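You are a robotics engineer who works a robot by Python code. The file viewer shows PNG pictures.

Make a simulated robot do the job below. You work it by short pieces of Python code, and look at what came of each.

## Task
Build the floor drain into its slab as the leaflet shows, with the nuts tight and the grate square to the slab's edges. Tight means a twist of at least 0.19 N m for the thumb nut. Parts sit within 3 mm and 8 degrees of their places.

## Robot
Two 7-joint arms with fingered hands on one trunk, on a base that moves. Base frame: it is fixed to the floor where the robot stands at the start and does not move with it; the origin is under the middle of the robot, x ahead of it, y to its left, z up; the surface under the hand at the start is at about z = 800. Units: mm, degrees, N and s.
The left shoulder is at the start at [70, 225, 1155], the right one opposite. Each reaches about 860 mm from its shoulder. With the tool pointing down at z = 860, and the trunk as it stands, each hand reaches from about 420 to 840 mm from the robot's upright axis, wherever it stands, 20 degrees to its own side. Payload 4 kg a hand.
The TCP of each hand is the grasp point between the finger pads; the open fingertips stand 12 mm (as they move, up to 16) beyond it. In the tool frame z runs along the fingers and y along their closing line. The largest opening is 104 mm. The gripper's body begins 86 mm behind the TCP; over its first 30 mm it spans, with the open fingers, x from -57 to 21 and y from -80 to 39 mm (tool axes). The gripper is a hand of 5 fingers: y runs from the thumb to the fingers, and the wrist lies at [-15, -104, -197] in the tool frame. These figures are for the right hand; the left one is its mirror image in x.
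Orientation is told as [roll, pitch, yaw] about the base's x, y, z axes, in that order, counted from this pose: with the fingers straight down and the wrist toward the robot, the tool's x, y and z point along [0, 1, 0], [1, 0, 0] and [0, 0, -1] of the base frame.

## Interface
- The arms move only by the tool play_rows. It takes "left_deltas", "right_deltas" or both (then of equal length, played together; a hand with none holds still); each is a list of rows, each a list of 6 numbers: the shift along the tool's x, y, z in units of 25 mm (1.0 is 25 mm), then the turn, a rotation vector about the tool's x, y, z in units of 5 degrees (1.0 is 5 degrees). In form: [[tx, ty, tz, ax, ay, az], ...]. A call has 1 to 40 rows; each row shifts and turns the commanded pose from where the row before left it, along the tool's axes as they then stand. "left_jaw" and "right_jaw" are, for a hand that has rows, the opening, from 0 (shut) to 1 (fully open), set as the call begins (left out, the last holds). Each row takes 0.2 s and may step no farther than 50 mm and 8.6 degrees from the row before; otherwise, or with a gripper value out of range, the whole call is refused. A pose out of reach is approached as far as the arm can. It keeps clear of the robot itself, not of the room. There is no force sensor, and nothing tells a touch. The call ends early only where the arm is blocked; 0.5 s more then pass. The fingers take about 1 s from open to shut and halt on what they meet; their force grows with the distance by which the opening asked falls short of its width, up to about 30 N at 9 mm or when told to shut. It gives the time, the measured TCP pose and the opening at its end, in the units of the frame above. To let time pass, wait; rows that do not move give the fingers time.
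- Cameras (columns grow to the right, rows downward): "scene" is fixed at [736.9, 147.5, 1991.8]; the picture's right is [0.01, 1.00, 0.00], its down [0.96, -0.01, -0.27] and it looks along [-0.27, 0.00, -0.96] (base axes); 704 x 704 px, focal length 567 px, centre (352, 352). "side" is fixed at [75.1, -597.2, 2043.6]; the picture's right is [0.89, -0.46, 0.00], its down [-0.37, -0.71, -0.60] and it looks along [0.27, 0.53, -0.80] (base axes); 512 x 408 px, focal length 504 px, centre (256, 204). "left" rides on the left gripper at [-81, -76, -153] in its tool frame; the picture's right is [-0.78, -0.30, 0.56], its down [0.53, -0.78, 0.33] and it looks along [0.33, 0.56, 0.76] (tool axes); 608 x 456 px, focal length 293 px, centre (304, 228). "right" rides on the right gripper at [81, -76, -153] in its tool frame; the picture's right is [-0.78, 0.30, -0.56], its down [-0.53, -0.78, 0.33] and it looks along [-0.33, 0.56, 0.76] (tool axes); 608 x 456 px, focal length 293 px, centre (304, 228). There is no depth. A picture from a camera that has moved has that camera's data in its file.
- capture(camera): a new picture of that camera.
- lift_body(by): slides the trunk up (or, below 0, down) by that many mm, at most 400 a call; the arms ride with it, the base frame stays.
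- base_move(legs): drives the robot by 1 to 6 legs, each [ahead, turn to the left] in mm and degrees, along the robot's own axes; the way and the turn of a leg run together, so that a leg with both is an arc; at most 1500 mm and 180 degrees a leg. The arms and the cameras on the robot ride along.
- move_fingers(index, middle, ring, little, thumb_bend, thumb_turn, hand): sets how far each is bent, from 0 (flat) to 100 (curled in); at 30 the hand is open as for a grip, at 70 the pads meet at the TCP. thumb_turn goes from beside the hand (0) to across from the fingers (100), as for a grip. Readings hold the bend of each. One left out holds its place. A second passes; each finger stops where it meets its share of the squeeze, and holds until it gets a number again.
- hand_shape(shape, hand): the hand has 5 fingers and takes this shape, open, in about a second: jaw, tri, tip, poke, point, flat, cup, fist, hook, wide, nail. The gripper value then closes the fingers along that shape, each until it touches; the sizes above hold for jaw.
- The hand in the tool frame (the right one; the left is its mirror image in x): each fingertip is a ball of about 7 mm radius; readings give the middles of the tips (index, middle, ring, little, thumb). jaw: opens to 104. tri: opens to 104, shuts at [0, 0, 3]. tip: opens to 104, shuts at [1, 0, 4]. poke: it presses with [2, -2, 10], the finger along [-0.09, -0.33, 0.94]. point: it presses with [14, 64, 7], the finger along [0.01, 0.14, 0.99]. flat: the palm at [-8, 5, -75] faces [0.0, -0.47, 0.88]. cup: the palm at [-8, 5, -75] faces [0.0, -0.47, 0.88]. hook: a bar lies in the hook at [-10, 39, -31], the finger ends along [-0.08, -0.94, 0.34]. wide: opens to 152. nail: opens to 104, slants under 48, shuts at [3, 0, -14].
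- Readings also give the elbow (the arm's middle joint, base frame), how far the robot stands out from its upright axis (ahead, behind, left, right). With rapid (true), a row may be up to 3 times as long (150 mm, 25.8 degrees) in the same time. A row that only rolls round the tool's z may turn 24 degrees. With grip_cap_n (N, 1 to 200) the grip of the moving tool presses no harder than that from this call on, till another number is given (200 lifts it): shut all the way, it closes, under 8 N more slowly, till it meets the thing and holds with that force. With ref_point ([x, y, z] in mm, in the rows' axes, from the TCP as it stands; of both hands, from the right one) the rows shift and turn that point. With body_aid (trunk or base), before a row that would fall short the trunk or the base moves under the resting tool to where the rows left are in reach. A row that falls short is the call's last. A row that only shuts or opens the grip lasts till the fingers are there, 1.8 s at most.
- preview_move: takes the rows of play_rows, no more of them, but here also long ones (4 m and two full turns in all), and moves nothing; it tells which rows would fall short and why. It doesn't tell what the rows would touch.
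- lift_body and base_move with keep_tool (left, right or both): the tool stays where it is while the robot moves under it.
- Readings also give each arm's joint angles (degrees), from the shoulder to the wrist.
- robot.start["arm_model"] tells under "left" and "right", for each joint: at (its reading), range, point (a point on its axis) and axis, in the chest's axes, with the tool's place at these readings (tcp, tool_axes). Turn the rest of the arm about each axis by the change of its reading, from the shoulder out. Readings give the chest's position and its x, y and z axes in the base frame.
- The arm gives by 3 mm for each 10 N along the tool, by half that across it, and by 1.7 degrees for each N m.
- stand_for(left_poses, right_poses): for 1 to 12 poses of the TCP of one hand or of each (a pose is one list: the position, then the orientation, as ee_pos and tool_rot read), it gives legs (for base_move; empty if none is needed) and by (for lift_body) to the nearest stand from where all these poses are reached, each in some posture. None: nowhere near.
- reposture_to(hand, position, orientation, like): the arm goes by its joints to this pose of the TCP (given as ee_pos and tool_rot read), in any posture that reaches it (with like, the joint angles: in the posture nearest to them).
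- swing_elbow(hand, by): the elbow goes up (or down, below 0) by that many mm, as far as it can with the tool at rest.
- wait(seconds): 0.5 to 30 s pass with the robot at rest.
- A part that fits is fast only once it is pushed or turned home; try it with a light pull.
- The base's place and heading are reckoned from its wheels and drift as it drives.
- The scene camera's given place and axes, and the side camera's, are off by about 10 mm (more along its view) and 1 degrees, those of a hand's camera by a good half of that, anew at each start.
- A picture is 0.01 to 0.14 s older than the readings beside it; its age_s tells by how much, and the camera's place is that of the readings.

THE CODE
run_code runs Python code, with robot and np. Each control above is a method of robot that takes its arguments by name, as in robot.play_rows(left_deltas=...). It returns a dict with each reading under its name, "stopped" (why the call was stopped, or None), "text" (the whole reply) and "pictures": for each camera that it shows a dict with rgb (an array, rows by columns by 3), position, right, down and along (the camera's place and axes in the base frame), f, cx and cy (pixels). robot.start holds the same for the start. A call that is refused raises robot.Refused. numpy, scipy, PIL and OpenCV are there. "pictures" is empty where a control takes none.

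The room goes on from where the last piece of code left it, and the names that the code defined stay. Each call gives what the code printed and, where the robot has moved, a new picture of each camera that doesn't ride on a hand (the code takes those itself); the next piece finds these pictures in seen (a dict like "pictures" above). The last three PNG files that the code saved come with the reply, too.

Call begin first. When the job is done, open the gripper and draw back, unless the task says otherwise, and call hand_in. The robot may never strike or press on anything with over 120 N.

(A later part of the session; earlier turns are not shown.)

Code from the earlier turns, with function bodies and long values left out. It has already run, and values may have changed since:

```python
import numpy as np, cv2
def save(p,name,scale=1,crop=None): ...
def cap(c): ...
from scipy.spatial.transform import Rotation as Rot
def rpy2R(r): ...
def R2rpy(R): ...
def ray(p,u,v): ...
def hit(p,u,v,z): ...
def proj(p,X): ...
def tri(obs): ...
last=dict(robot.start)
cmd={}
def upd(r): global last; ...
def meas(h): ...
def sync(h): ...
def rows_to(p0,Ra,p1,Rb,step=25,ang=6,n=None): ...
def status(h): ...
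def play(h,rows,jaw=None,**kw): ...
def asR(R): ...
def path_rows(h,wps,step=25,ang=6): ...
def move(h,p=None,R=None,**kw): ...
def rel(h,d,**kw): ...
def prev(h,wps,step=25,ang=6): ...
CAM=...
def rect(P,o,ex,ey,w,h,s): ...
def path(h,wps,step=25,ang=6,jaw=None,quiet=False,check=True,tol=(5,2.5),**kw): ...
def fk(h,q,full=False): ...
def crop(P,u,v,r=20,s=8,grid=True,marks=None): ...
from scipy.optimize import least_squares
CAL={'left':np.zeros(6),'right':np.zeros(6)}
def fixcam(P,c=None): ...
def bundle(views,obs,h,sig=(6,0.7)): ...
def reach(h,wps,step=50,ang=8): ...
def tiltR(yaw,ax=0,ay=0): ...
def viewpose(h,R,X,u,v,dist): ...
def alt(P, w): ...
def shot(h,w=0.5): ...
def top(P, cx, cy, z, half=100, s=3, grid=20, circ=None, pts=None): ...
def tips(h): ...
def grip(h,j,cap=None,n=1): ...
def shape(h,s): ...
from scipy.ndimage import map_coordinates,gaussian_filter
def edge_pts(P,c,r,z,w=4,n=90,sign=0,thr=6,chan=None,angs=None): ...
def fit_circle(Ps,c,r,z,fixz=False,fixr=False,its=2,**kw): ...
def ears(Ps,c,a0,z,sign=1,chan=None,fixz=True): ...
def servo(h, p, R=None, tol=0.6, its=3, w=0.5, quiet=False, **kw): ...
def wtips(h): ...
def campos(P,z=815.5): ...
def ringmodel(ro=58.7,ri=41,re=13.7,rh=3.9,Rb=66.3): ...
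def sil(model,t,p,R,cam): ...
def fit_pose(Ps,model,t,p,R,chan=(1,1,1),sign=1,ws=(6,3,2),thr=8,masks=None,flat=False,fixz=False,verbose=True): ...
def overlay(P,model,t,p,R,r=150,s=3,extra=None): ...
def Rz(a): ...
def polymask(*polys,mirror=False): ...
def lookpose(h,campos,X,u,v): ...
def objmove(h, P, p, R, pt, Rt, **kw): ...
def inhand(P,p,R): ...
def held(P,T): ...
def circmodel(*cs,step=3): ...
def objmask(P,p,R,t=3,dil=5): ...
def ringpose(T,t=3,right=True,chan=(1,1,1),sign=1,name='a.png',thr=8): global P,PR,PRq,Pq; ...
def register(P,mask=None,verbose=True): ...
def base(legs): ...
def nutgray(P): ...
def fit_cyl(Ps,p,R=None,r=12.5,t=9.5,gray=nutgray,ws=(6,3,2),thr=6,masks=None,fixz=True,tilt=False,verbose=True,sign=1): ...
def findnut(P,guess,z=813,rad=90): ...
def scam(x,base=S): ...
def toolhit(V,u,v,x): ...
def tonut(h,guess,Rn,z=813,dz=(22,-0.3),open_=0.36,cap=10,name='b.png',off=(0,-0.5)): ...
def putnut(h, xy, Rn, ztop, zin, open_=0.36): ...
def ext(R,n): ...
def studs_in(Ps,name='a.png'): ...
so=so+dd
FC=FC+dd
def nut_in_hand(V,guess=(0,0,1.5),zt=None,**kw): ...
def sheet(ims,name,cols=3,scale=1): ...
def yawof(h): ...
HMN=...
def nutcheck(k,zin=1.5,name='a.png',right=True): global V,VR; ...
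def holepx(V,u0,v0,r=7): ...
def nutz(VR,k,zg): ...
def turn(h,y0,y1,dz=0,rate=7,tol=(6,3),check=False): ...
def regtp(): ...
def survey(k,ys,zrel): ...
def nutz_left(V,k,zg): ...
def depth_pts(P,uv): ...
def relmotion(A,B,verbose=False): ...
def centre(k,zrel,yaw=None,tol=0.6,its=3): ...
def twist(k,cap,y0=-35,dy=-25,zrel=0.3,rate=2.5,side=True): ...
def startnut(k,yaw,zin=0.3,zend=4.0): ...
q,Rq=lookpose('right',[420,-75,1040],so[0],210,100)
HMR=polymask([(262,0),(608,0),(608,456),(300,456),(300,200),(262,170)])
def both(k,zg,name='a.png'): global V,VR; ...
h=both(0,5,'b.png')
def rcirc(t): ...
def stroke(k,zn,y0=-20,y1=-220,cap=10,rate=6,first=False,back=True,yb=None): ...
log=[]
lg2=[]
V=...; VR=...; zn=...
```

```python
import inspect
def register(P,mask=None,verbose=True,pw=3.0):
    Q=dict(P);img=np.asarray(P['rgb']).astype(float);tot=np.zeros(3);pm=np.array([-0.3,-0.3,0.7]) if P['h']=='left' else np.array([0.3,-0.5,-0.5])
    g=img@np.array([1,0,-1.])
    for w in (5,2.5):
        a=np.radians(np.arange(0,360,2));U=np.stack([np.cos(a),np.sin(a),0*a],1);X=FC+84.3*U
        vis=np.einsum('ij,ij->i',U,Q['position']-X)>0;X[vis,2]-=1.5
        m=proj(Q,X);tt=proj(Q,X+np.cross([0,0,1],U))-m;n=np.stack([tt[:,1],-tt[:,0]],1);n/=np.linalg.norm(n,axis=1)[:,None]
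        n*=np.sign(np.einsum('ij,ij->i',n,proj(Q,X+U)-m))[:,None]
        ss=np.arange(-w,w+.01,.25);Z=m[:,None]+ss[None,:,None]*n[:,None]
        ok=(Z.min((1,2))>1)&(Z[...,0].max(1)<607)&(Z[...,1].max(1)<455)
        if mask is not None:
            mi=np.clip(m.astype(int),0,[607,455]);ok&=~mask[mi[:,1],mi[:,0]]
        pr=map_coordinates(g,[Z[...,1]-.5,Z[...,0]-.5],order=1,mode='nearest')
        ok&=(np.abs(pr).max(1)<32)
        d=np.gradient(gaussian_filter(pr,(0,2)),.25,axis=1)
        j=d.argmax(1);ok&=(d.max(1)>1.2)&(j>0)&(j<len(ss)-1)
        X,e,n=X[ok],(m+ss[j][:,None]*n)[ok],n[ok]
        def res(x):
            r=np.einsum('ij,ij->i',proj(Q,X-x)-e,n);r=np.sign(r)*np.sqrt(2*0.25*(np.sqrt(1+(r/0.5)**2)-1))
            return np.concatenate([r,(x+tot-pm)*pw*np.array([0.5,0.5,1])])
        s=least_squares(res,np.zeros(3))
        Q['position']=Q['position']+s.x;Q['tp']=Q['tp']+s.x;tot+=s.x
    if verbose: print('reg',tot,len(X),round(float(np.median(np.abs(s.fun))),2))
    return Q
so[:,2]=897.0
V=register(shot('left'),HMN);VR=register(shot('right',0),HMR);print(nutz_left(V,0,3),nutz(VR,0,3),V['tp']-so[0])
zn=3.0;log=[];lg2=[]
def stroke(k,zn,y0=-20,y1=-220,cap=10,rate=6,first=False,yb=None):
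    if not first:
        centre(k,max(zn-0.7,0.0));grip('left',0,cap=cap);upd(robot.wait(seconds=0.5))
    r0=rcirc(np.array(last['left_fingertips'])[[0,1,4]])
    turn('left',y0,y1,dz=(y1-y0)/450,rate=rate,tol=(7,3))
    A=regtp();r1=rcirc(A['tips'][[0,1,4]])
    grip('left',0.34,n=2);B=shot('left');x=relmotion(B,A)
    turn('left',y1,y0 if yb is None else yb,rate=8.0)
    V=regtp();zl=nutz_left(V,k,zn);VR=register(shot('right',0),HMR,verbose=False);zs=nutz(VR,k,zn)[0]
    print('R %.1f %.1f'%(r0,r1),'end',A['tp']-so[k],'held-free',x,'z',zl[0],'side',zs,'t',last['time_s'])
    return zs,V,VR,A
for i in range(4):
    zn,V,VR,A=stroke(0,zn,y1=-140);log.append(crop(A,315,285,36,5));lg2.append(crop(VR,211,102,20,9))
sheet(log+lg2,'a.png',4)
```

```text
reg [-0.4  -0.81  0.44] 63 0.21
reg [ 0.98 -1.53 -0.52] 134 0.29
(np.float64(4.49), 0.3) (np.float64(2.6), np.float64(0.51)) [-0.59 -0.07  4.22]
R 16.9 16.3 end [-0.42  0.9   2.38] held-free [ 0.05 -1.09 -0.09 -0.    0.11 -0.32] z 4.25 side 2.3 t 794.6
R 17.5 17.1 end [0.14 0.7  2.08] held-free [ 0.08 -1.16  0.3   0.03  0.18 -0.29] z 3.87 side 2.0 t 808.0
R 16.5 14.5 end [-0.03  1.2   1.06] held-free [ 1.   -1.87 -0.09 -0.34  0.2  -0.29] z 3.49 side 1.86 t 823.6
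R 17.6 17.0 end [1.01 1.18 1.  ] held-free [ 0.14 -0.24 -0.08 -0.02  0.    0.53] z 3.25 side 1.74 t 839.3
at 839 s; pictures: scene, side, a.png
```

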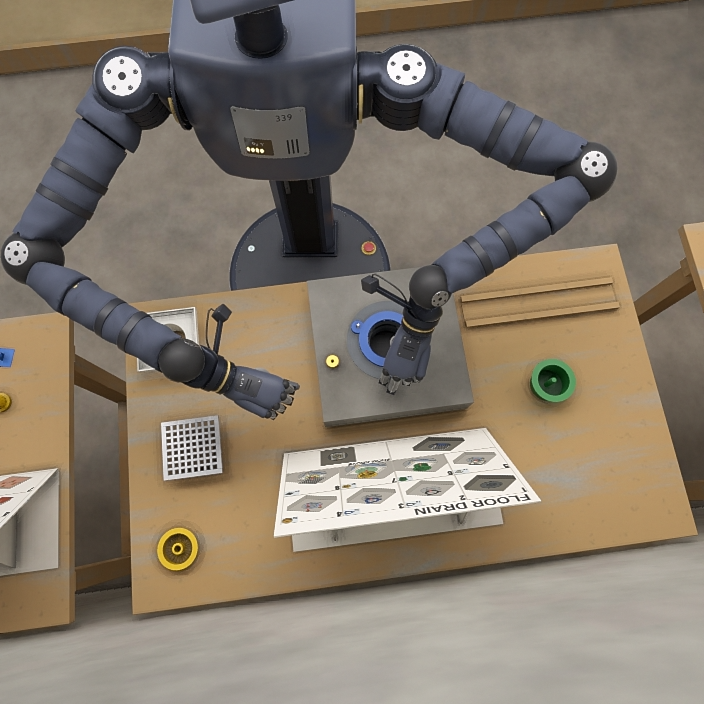

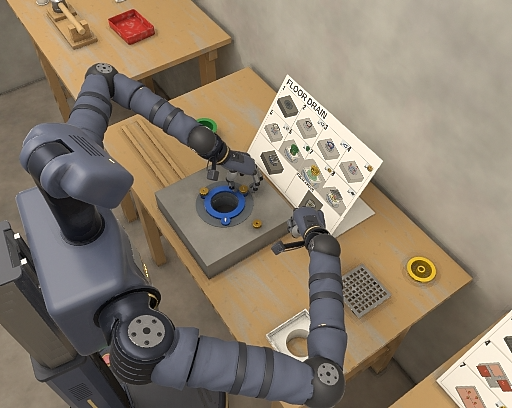

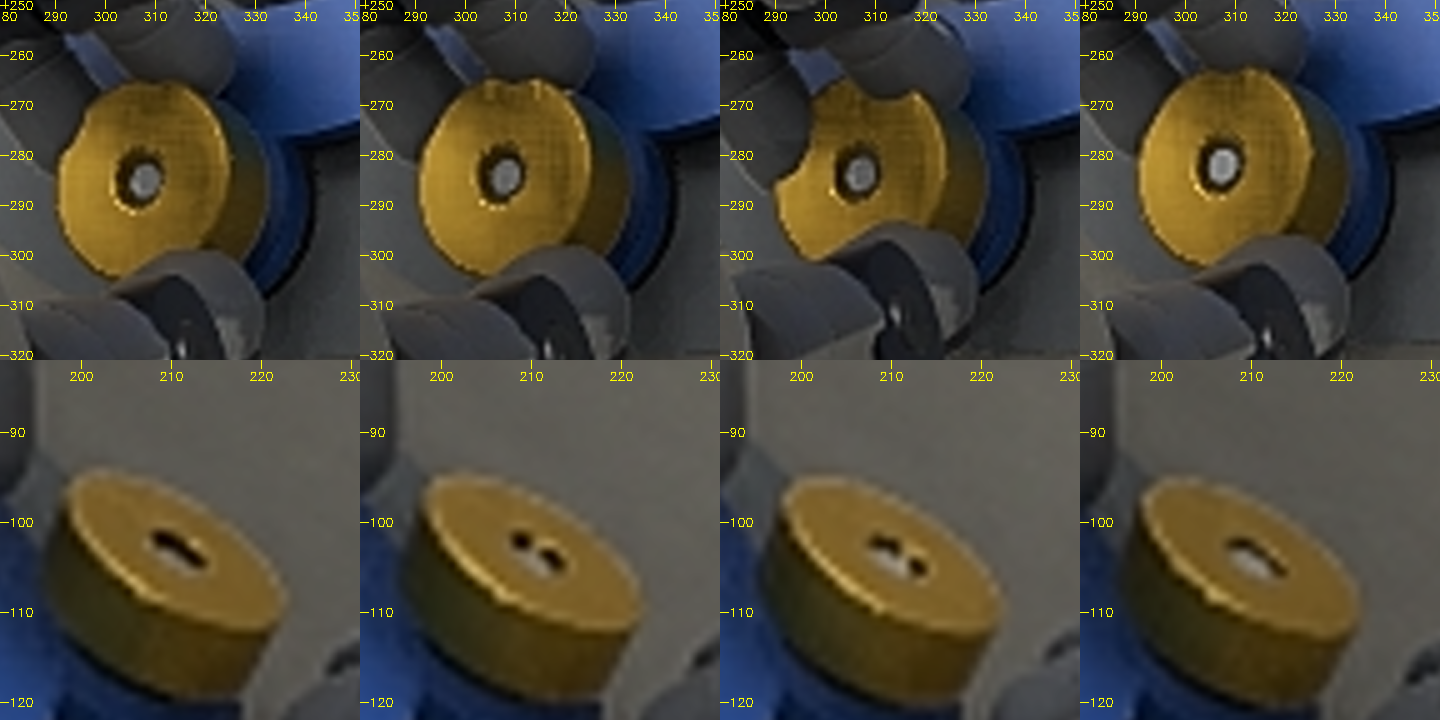

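```python
def twist(k,cap,y1,dy,zrel,rate=2.5):
    y0=y1-dy;yc=yawof('left');yc=yc-360 if yc>60 else yc
    if abs(yc-y0)>0.1: turn('left',yc,y0,rate=8)
    V0=centre(k,zrel)
    grip('left',0,cap=cap);A0=shot('left');t0=A0['tips'][[0,1,4]]
    if dy: turn('left',y0,y1,rate=rate,tol=(9,4))
    A=shot('left');t1=A['tips'][[0,1,4]]
    grip('left',0.34,n=2);B=shot('left');x=relmotion(B,A)
    print('cap',cap,'dy',dy,'start',V0['tp']-so[k],'R',rcirc(t0),rcirc(t1),'held-free',x,'=> %.2f Nm'%(x[5]/1.7),'read %.1f'%((R2rpy(A['raw']['tR'])[2]-R2rpy(B['raw']['tR'])[2]+180)%360-180),'\n   tips',t1.tolist())
    return A0,A,B,x
log=[]
for dy in (0,-8,-15):
    A0,A,B,x=twist(0,10,-140,dy,1.0);log.append(crop(A,315,285,40,6))
log.append(A)
sheet(log,'a.png',2)
```

```text
cap 10 dy 0 start [0.04 1.38 1.34] R 16.8 16.8 held-free [-0.32 -0.14 -0.19 -0.03  0.03  0.05] => 0.03 Nm read 0.1 
   tips [[-8.5, 14.0, 3.5], [8.8, 13.5, 3.4], [-1.5, -17.3, 3.4]]
cap 10 dy -8 start [0.12 0.19 1.02] R 17.2 17.4 held-free [ 0.56  0.08  0.16  0.03 -0.01  0.06] => 0.03 Nm read 0.1 
   tips [[-7.8, 16.2, 4.5], [9.2, 12.8, 3.7], [-0.1, -17.6, 2.7]]
cap 10 dy -15 start [0.19 0.34 1.41] R 17.1 16.7 held-free [-0.15  0.04  0.1  -0.03 -0.02  0.15] => 0.09 Nm read 0.1 
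   tips [[-9.5, 15.5, 4.6], [8.6, 14.7, 4.5], [-2.1, -15.6, 2.4]]
at 866 s; pictures: scene, side, a.png
```

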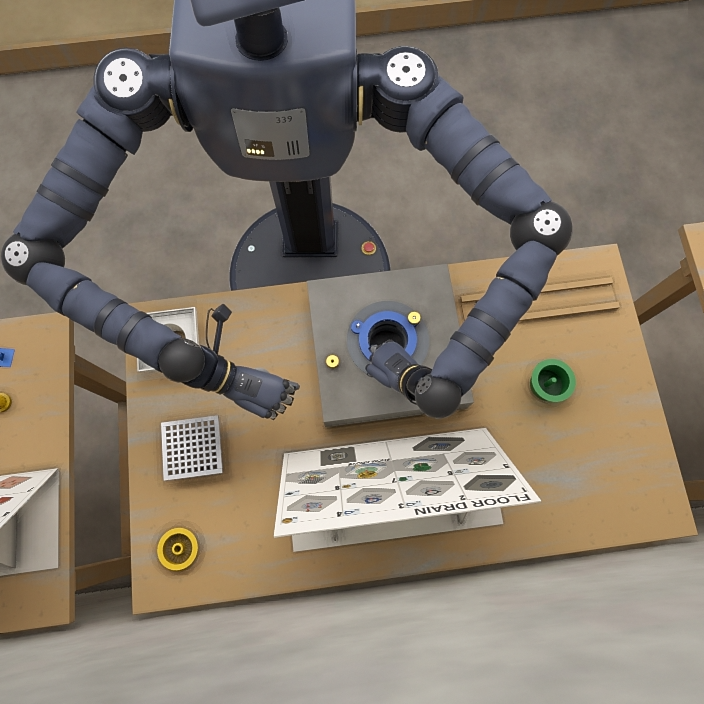

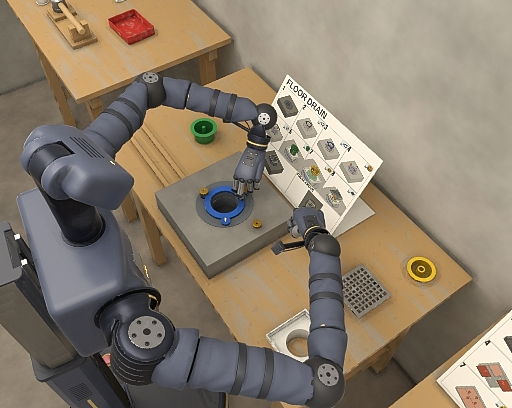

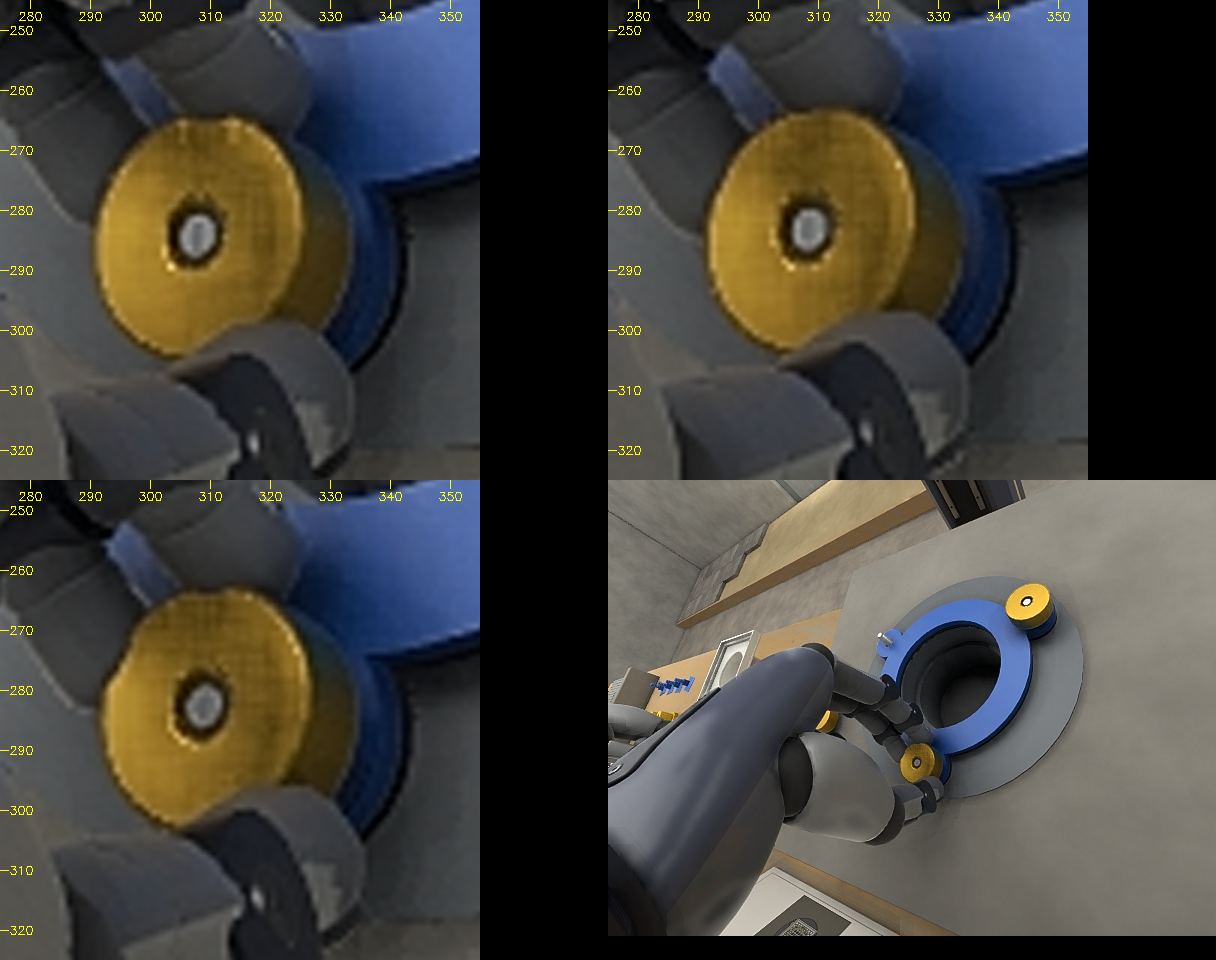

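```python
def twist(k,cap,y1,dy,zrel,rate=3,hold=True,op=0.34):
    y0=y1-dy;yc=yawof('left');yc=yc-360 if yc>60 else yc
    if abs(yc-y0)>0.1: turn('left',yc,y0,rate=8)
    V0=centre(k,zrel)
    if hold: grip('left',0,cap=cap)
    A0=shot('left');t0=A0['tips'][[0,1,4]]
    if dy: turn('left',y0,y1,rate=rate,tol=(9,4))
    A1=shot('left');A=shot('left',1.5);t1=A['tips'][[0,1,4]]
    grip('left',op,n=2);B=shot('left');x=relmotion(B,A)
    print('cap',cap,'dy',dy,'start',V0['tp']-so[k],'R',rcirc(t0),rcirc(t1),'drift',relmotion(A1,A),'\n   held-free',x,'=> %.2f Nm'%(x[5]/1.7),'tips',t1.tolist())
    return A0,A,B,x
log=[]
for dy,hold in ((-40,False),(-40,True),(-40,True)):
    A0,A,B,x=twist(0,10,-140,dy,1.0,hold=hold);log.append(crop(A,315,285,40,6))
VR=register(shot('right',0),HMR);print(nutz(VR,0,1.5))
sheet(log,'a.png',3)
```

```text
cap 10 dy -40 start [0.01 0.11 1.09] R 26.2 26.2 drift [-0.1   0.17 -0.04 -0.07 -0.02  0.06] 
   held-free [-0.02  0.04 -0.01 -0.01  0.    0.01] => 0.01 Nm tips [[-8.0, 25.2, 3.6], [8.8, 24.5, 4.7], [0.4, -26.1, 4.0]]
cap 10 dy -40 start [ 0.36 -0.06  1.36] R 17.1 16.4 drift [ 0.03 -0.11  0.13  0.01  0.08 -0.09] 
   held-free [ 0.78 -0.33  0.53 -0.07  0.09 -0.02] => -0.01 Nm tips [[-9.5, 15.2, 3.7], [7.9, 13.7, 3.2], [2.2, -15.3, 2.8]]
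cap 10 dy -40 start [-0.38 -0.09  2.27] R 17.3 13.7 drift [ 0.02  0.02 -0.07 -0.06  0.04 -0.02] 
   held-free [ 1.08 -1.33  0.15 -0.06  0.17 -0.08] => -0.05 Nm tips [[-8.9, 10.6, 3.6], [9.4, 9.5, 4.2], [-3.2, -13.4, 2.6]]
reg [ 0.92 -1.78 -0.86] 121 0.29
(np.float64(1.9), np.float64(0.55))
at 900 s; pictures: scene, side, a.png
```

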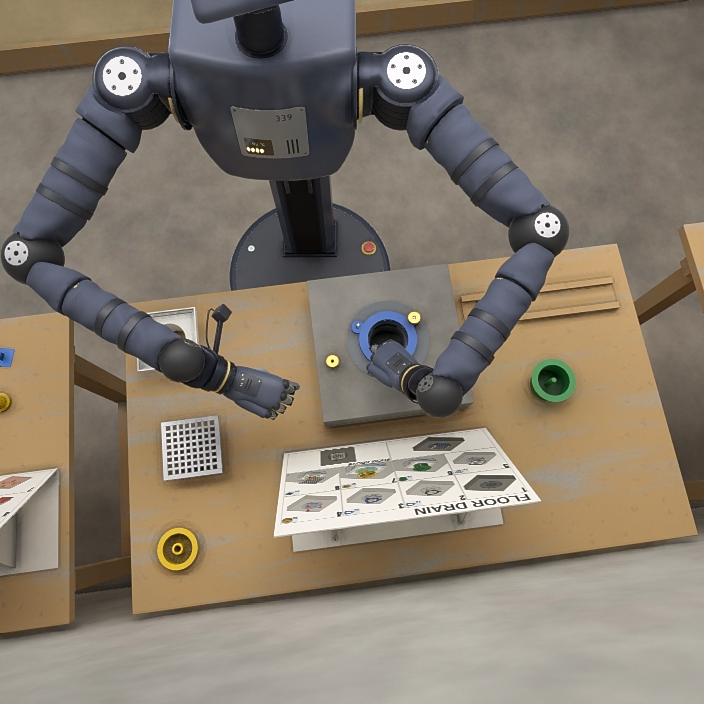

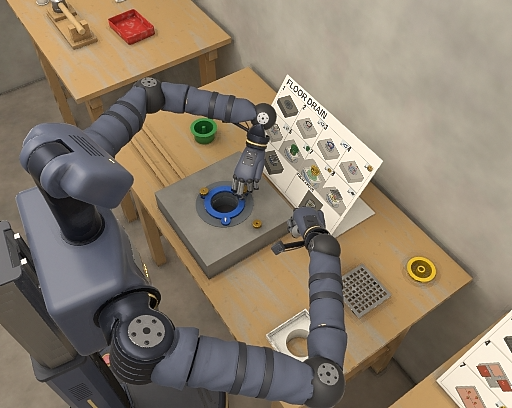

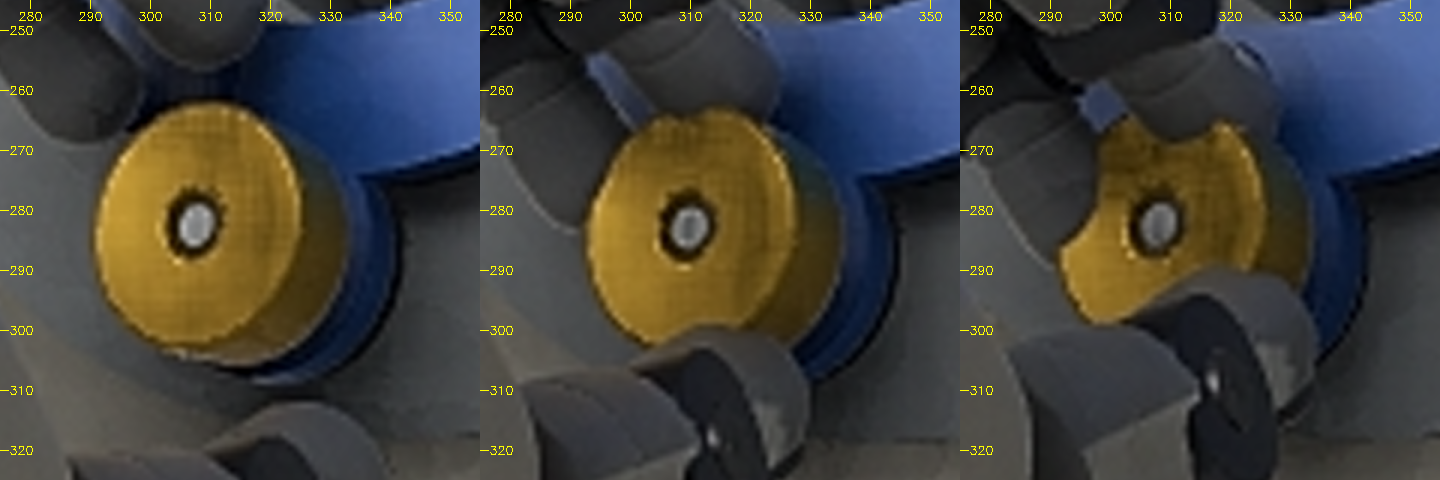

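```python
rel('left',[0,0,90],step=12,quiet=True)
turn('left',-140,-60,rate=8)
shape('left','fist')
def closepose(h,X,az,el,dist,u,v,roll=0):
    # camera looks at X along azimuth az, el degrees down; the hand rides above the line of sight
    d=np.array([np.cos(np.radians(az))*np.cos(np.radians(el)),np.sin(np.radians(az))*np.cos(np.radians(el)),-np.sin(np.radians(el))])
    dt=CAM[h][1]@np.array([(u-304)/293,(v-228)/293,1]);dt/=np.linalg.norm(dt)
    ut=-CAM[h][0].copy();ut-=dt*(ut@dt);ut/=np.linalg.norm(ut)
    uw=np.array([0,0,1.])-d*d[2];uw/=np.linalg.norm(uw);uw=Rot.from_rotvec(d*np.radians(roll)).apply(uw)
    R_=np.array([d,uw,np.cross(d,uw)]).T@np.array([dt,ut,np.cross(dt,ut)])
    c=np.array(X)-d*dist;return c-R_@CAM[h][0],R_,c
def handpts(h,p,R_):
    s=np.array([-1,1,1]) if h=='left' else np.ones(3)
    P_=[((14,25,-22),12),((-45,25,-50),12),((20,18,-19),9),((6,27,-80),12),((-46,22,-90),12),((5,-45,-70),18),((-46,-60,-129),12),((-15,-104,-197),50),((81,-76,-153),22),((-15,-55,-135),45)]
    return np.array([np.r_[p+R_@(np.array(a)*s),r] for a,r in P_])
for k in (0,1):
  for az in (0,-30,-60,-90):
    for roll in (0,35,-35):
        p,R_,c=closepose('left',so[k]+[0,0,-7],az,20,120,530,260,roll);H=handpts('left',p,R_)
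        print(k,az,roll,p.round(),R2rpy(R_).round(),'low',(H[:,2]-H[:,3]).min().round(),'maxx',(H[:,0]+H[:,3]).max().round(),reach('left',[(p+[0,0,60],R_),(p,R_)])[0])
```

```text
0 0 0 [538. 218. 989.] [ 74. -19. -70.] low 909.0 maxx 536.0 True
0 0 35 [531. 152. 969.] [ 81.  13. -83.] low 909.0 maxx 522.0 True
0 0 -35 [531. 285. 969.] [ 54. -47. -47.] low 909.0 maxx 535.0 True
0 -30 0 [529. 185. 989.] [  74.  -19. -100.] low 909.0 maxx 512.0 True
0 -30 35 [490. 131. 969.] [  81.   13. -113.] low 909.0 maxx 474.0 True
0 -30 -35 [557. 246. 969.] [ 54. -47. -77.] low 909.0 maxx 548.0 True
0 -60 0 [505. 160. 989.] [  74.  -19. -130.] low 909.0 maxx 501.0 True
0 -60 35 [444. 133. 969.] [  81.   13. -143.] low 909.0 maxx 454.0 True
0 -60 -35 [559. 199. 969.] [  54.  -47. -107.] low 909.0 maxx 567.0 True
0 -90 0 [471. 151. 989.] [  74.  -19. -160.] low 909.0 maxx 572.0 True
0 -90 35 [405. 158. 969.] [  81.   13. -173.] low 909.0 maxx 522.0 True
0 -90 -35 [538. 158. 969.] [  54.  -47. -137.] low 909.0 maxx 605.0 True
1 0 0 [432. 262. 989.] [ 74. -19. -70.] low 909.0 maxx 429.0 False
1 0 35 [425. 195. 969.] [ 81.  13. -83.] low 909.0 maxx 416.0 False
1 0 -35 [425. 328. 969.] [ 54. -47. -47.] low 909.0 maxx 429.0 False
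1 -30 0 [423. 228. 989.] [  74.  -19. -100.] low 909.0 maxx 406.0 True
1 -30 35 [384. 174. 969.] [  81.   13. -113.] low 909.0 maxx 367.0 False
1 -30 -35 [450. 289. 969.] [ 54. -47. -77.] low 909.0 maxx 442.0 True
1 -60 0 [399. 203. 989.] [  74.  -19. -130.] low 909.0 maxx 395.0 True
1 -60 35 [337. 176. 969.] [  81.   13. -143.] low 909.0 maxx 347.0 True
1 -60 -35 [453. 243. 969.] [  54.  -47. -107.] low 909.0 maxx 461.0 True
1 -90 0 [365. 194. 989.] [  74.  -19. -160.] low 909.0 maxx 466.0 True
1 -90 35 [299. 202. 969.] [  81.   13. -173.] low 909.0 maxx 415.0 True
1 -90 -35 [431. 202. 969.] [  54.  -47. -137.] low 909.0 maxx 499.0 True
at 907 s; pictures: scene, side
```

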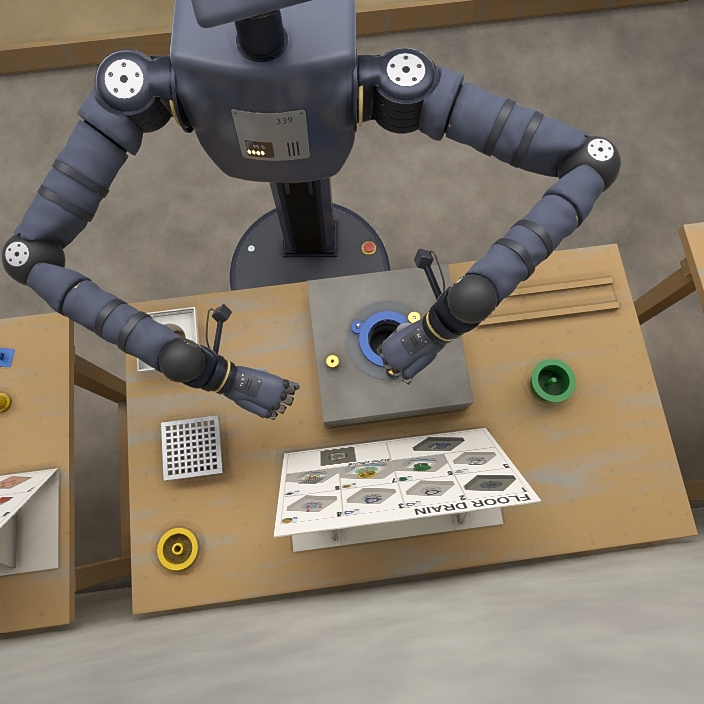

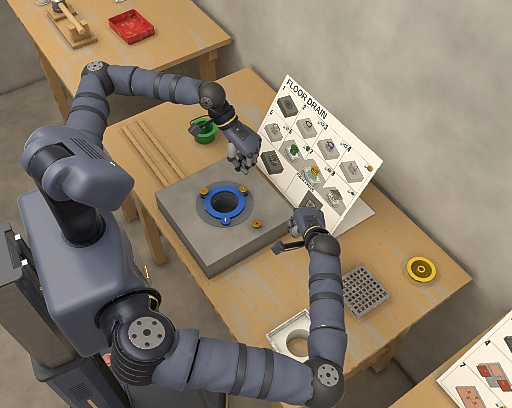

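```python
def closeup(k,az,el=15,dist=120,roll=15,h='left'):
    p,R_,c=closepose(h,so[k]+[0,0,-7],az,el,dist,540 if h=='left' else 68,260,roll)
    if np.degrees(Rot.from_matrix(cmd[h][1].T@R_).magnitude())>40: move(h,p+[0,0,90],R_,step=20,quiet=True)
    else: path(h,[(cmd[h][0]+[0,0,35],None),(p+[0,0,35],R_)],step=15,quiet=True)
    assert last[h+'_elbow'][2]>980
    move(h,p,R_,step=10,quiet=True)
    return shot(h,1.0)
def sideview(P,k,w=22,s=20):
    # rectified onto the upright plane through the stud's axis, facing the camera
    d=so[k]-P['position'];d[2]=0;d/=np.linalg.norm(d);e=np.cross(d,[0,0,1])
    o=so[k]+[0,0,12]-e*w;img=rect2(P,o,e,np.array([0,0,-1.]),2*w,40,s)
    return img
def rect2(P,o,ex,ey,w,h,s):
    uu,vv=np.meshgrid((np.arange(int(w*s))+.5)/s,(np.arange(int(h*s))+.5)/s)
    X=np.array(o,float)+uu[...,None]*np.array(ex)+vv[...,None]*np.array(ey)
    m=(proj(P,X)-.5).astype(np.float32)
    return cv2.remap(np.asarray(P['rgb']).astype(np.uint8),m[...,0],m[...,1],cv2.INTER_CUBIC)
def bright(a,g=0.6): return (255*(np.asarray(a)/255.)**g).astype(np.uint8)
C0v=closeup(0,-75);C1v=closeup(1,-65)
sheet([bright(sideview(C0v,0)),bright(sideview(C1v,1))],'a.png',2);sheet([C0v,C1v],'b.png',2,1.3)
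```

```text
left t=916.6 pos [ 360.8  195.7 1033.6] rot [83.3, -6.9, -141.8] err [ 0.15 -2.35  4.55] [0.48 0.39 0.44] w 96.1 stop None
time_s: 916.6
left_ee_pos: [360.8, 195.7, 1033.6]
left_tool_rot: [83.3, -6.9, -141.8]
left_grip_width: 96.1
left_shape: fist
left_bend: [100.0, 100.0, 100.0, 100.0, 86.0, 85.0]
left_fingertips: [[-5.9, -4.4, -58.2], [10.2, -7.4, -57.0], [24.8, -9.9, -62.5], [37.0, -10.8, -67.5], [-19.8, 18.2, -19.3]]
left_joint angles: [-8.2, 47.3, 16.9, 122.0, 137.0, -77.1, -144.7]
left_elbow: [44.4, 472.9, 939.9
Traceback (most recent call last):
  File "code84", line 20, in <module>
    C0v=closeup(0,-75);C1v=closeup(1,-65)
                           ~~~~~~~^^^^^^^
  File "code84", line 5, in closeup
    else: path(h,[(cmd[h][0]+[0,0,35],None),(p+[0,0,35],R_)],step=15,quiet=True)
          ~~~~^^^^^^^^^^^^^^^^^^^^^^^^^^^^^^^^^^^^^^^^^^^^^^^^^^^^^^^^^^^^^^^^^^
  File "code7", line 16, in path
    print(r['text'][:400]);sync(h); raise RuntimeError('stopped/off: '+str(r['stopped']))
                                    ^^^^^^^^^^^^^^^^^^^^^^^^^^^^^^^^^^^^^^^^^^^^^^^^^^^^^
RuntimeError: stopped/off: None
at 917 s; pictures: scene, side
```

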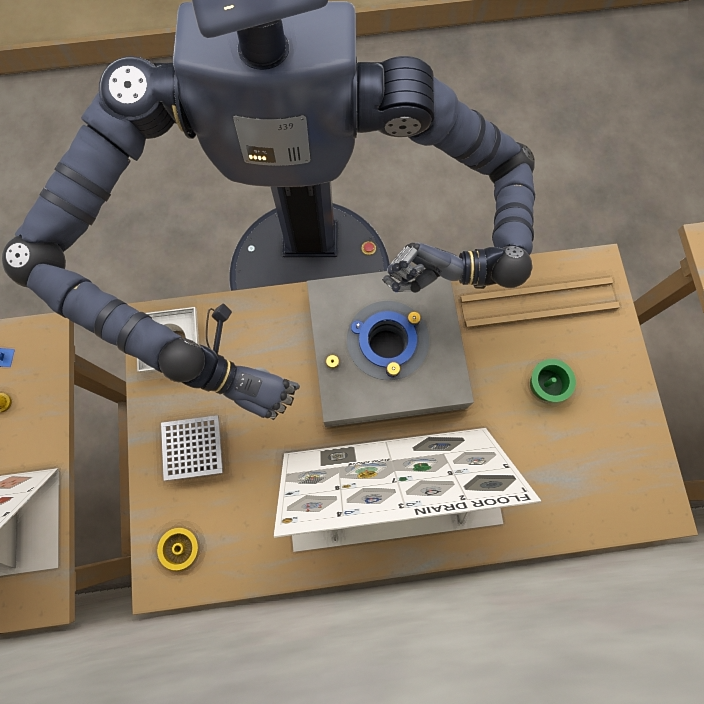

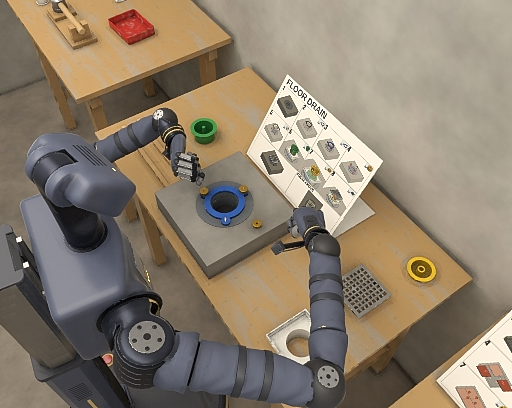

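```python
p,R_,c=closepose('left',so[1]+[0,0,-7],-65,15,120,540,260,15)
move('left',p,R_,step=10)
C1v=shot('left',1.0)
sheet([bright(sideview(C0v,0)),bright(sideview(C1v,1))],'a.png',2);sheet([C0v,C1v],'b.png',2,1.3)
```

```text
left t=917.7 pos [363.8 199.4 993.3] rot [84.2, -6.9, -142.7] err [ 3.15  1.35 -0.75] [-0.23 -0.16 -0.35] w 96.1 stop None
at 919 s; pictures: scene, side, a.png, b.png
```

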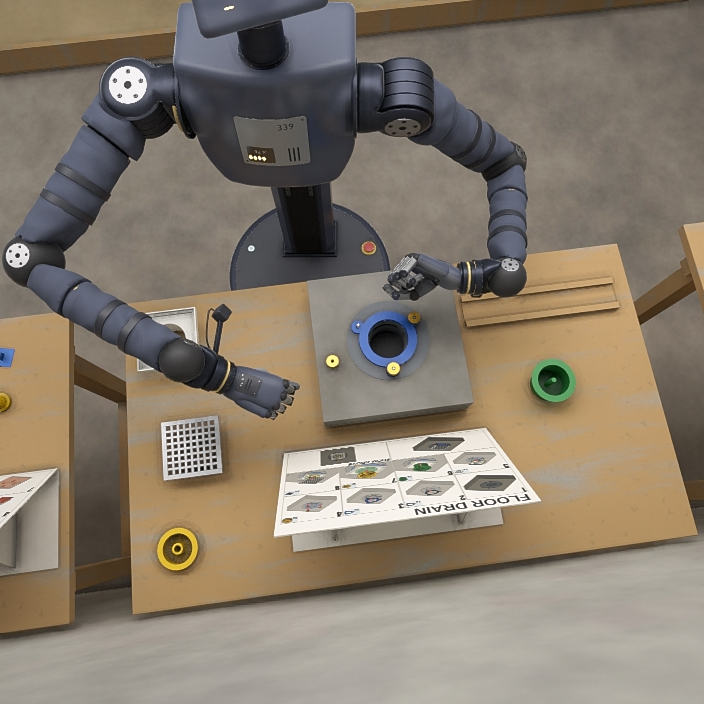

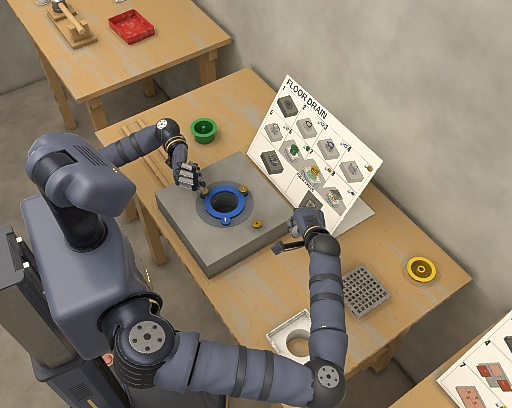

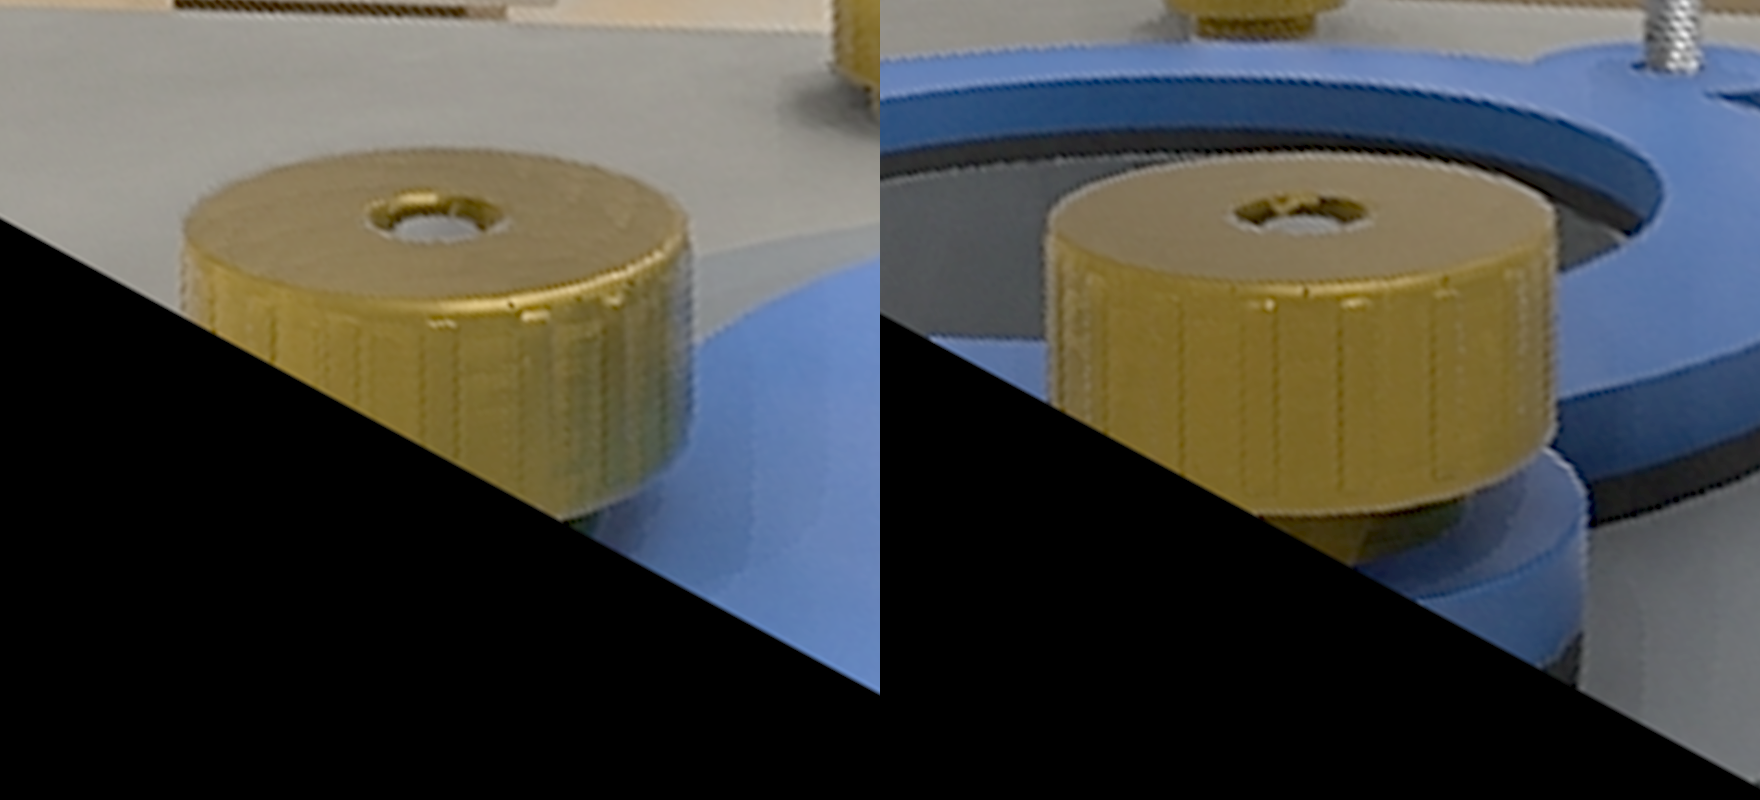

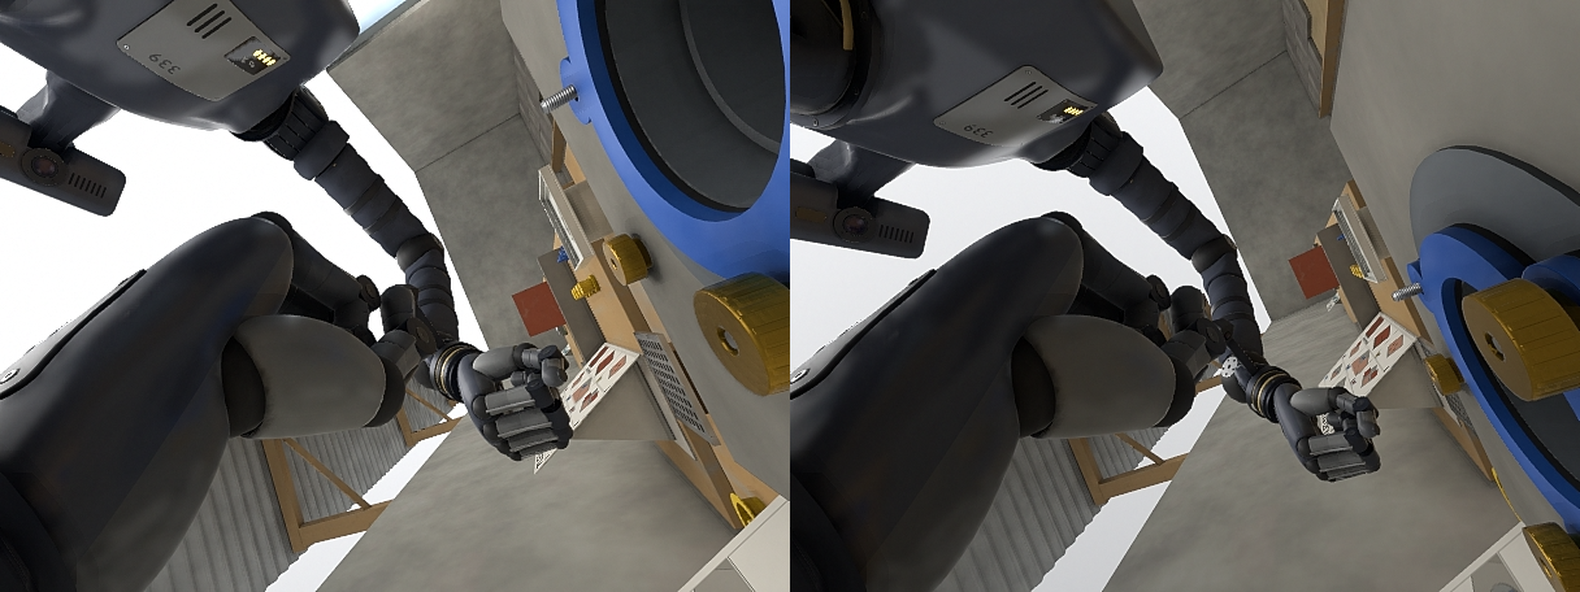

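```python
_cp=closepose
def closepose(h,X,az,el,dist,u,v,roll=0):
    p,R_,c=_cp(h,X,az,el,dist,u,v,roll);return p-R_@CAL[h][:3],R_,c
def closeup(k,az,el=14,dist=115,roll=15,h='left',lift=35):
    p,R_,c=closepose(h,so[k]+[0,0,-9],az,el,dist,505 if h=='left' else 103,260,roll)
    assert c[2]>912
    if np.degrees(Rot.from_matrix(cmd[h][1].T@R_).magnitude())>40: move(h,p+[0,0,90],R_,step=20,quiet=True,tol=(9,3))
    elif lift: path(h,[(cmd[h][0]+[0,0,lift],None),(p+[0,0,lift],R_)],step=15,quiet=True,tol=(9,3))
    sync(h);move(h,p,R_,step=10,quiet=True,tol=(9,3))
    return shot(h,1.0)
C1v=closeup(1,-65,lift=0);C0v=closeup(0,-100,roll=25)
print(C0v['position'],C1v['position'])
sheet([bright(sideview(C0v,0)),bright(sideview(C1v,1))],'a.png',2)
```

```text
[488.75 330.44 915.13] [318.57 361.18 916.84]
at 925 s; pictures: scene, side, a.png
```

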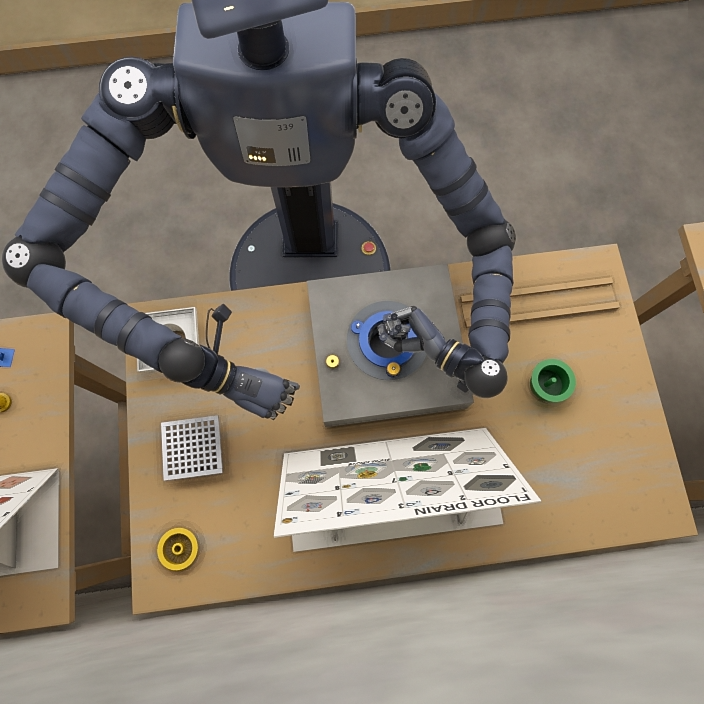

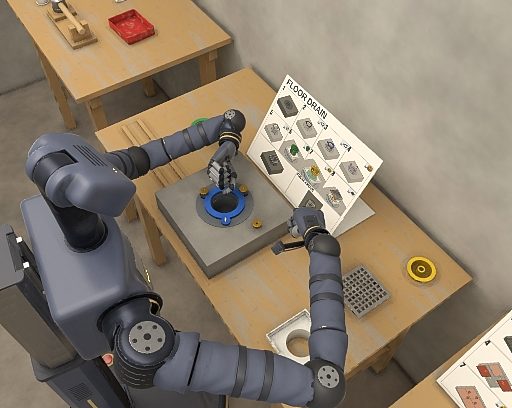

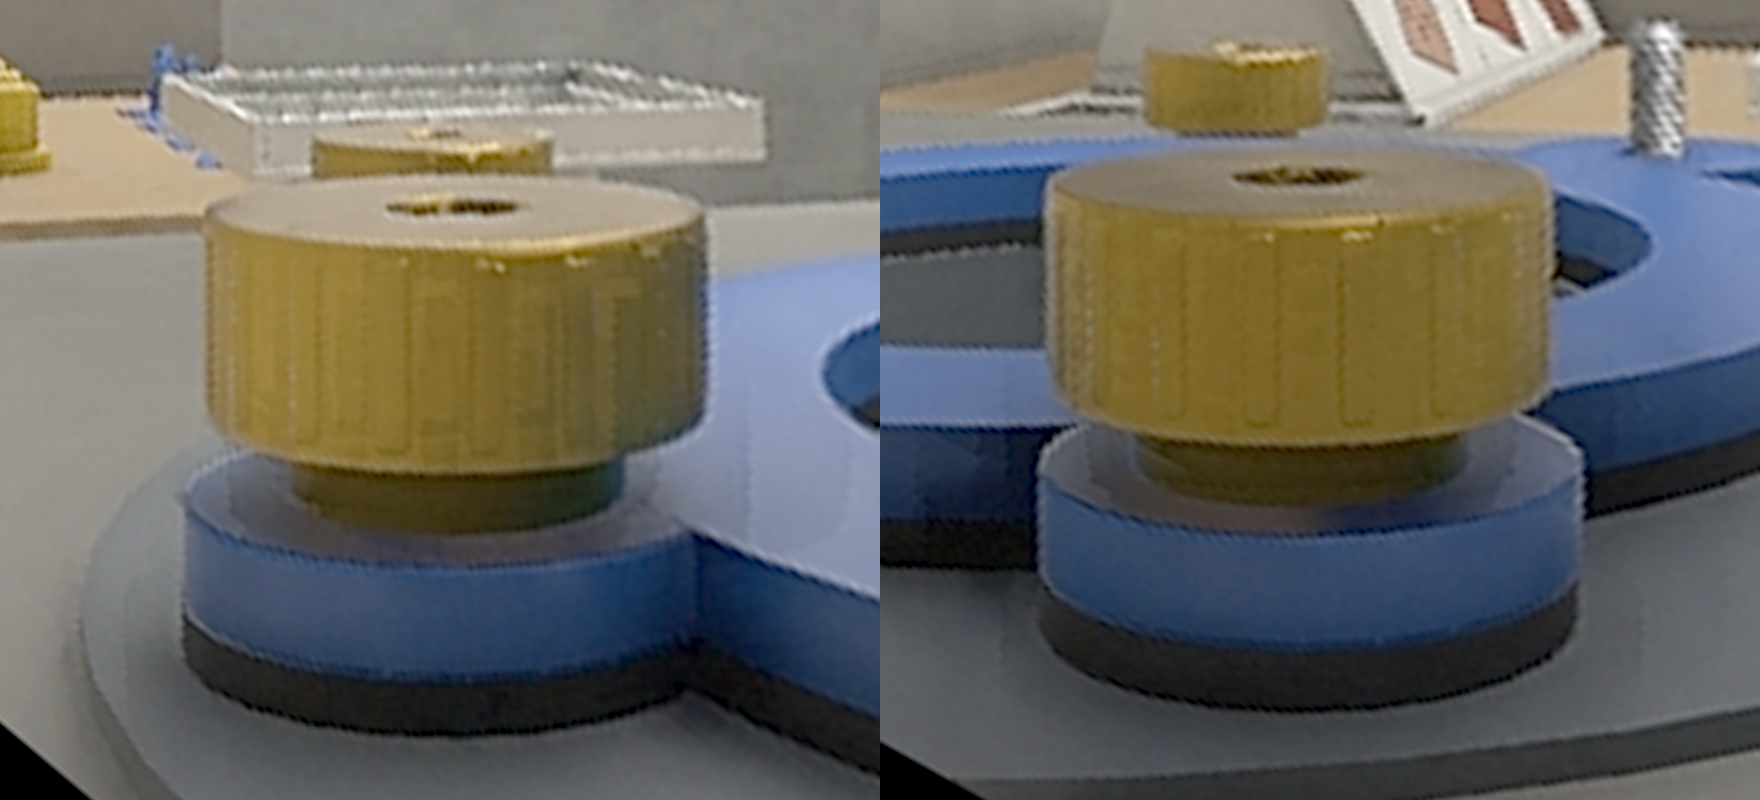

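```python
def unwrap(P,c,r=12.6,z0=-0.5,z1=-11,half=70,res=0.5,nz=40):
    d=P['position']-c;a0=np.degrees(np.arctan2(d[1],d[0]))
    an=np.arange(np.round(a0)-half,np.round(a0)+half,res);zz=np.linspace(z0,z1,nz)
    A_,Z_=np.meshgrid(np.radians(an),zz);X=np.stack([c[0]+r*np.cos(A_),c[1]+r*np.sin(A_),c[2]+Z_],-1)
    m=(proj(P,X)-.5).astype(np.float32)
    return an,cv2.remap(np.asarray(P['rgb']).astype(np.float32),m[...,0],m[...,1],cv2.INTER_CUBIC)
def ribphase(P,k,half=50,show=None):
    c,_=fit_cyl([P],so[k]+[0,0,1.3],t=11,r=12.6,ws=(10,5,2),verbose=False,fixz=True)
    an,im=unwrap(P,c,half=half);g=im[...,:2].mean(2);pr=g[5:-5].mean(0);hp=pr-gaussian_filter(pr,14);w=np.hanning(len(an))
    f=[(hp*w*np.exp(-1j*np.radians(an)*18*n)).sum()/w.sum()*2 for n in (1,2,3)]
    v=g-gaussian_filter(g,(0,14));v=np.clip(128+v*14,0,255).astype(np.uint8)
    print('nut',c-so[k],'amp',np.abs(f),'phase',[round(float(-np.degrees(np.angle(x))/18/(n+1)%(20/(n+1))),1) for n,x in enumerate(f)])
    v=cv2.resize(np.dstack([v]*3),None,fx=4,fy=4,interpolation=cv2.INTER_CUBIC)
    for i,a in enumerate(an):
        if a%20==0: cv2.putText(v,'%d'%a,(i*4-10,14),0,0.45,(255,255,0),1);cv2.line(v,(i*4,16),(i*4,28),(255,0,0),1)
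    return v
ims=[ribphase(C0v,0),ribphase(C1v,1),ribphase(V,0),ribphase(B,0),ribphase(A0,0),ribphase(VR,0)]
sheet(ims,'a.png',2)
```

```text
nut [0.08 1.69 1.3 ] amp [0.4  0.7  0.64] phase [11.8, 8.5, 3.2]
nut [ 1.07 -0.15  1.3 ] amp [0.52 0.41 0.68] phase [14.5, 5.7, 0.1]
nut [1.92 0.92 1.3 ] amp [0.78 0.29 1.52] phase [7.7, 3.6, 2.6]
nut [ 0.74 -1.3   1.3 ] amp [0.4  0.38 0.16] phase [16.6, 7.2, 5.8]
nut [ 2.07 -1.83  1.3 ] amp [0.85 0.9  0.4 ] phase [14.6, 8.8, 4.9]
nut [0.97 1.64 1.3 ] amp [2.1  0.81 0.14] phase [5.5, 1.7, 2.1]
at 925 s; pictures: a.png
```

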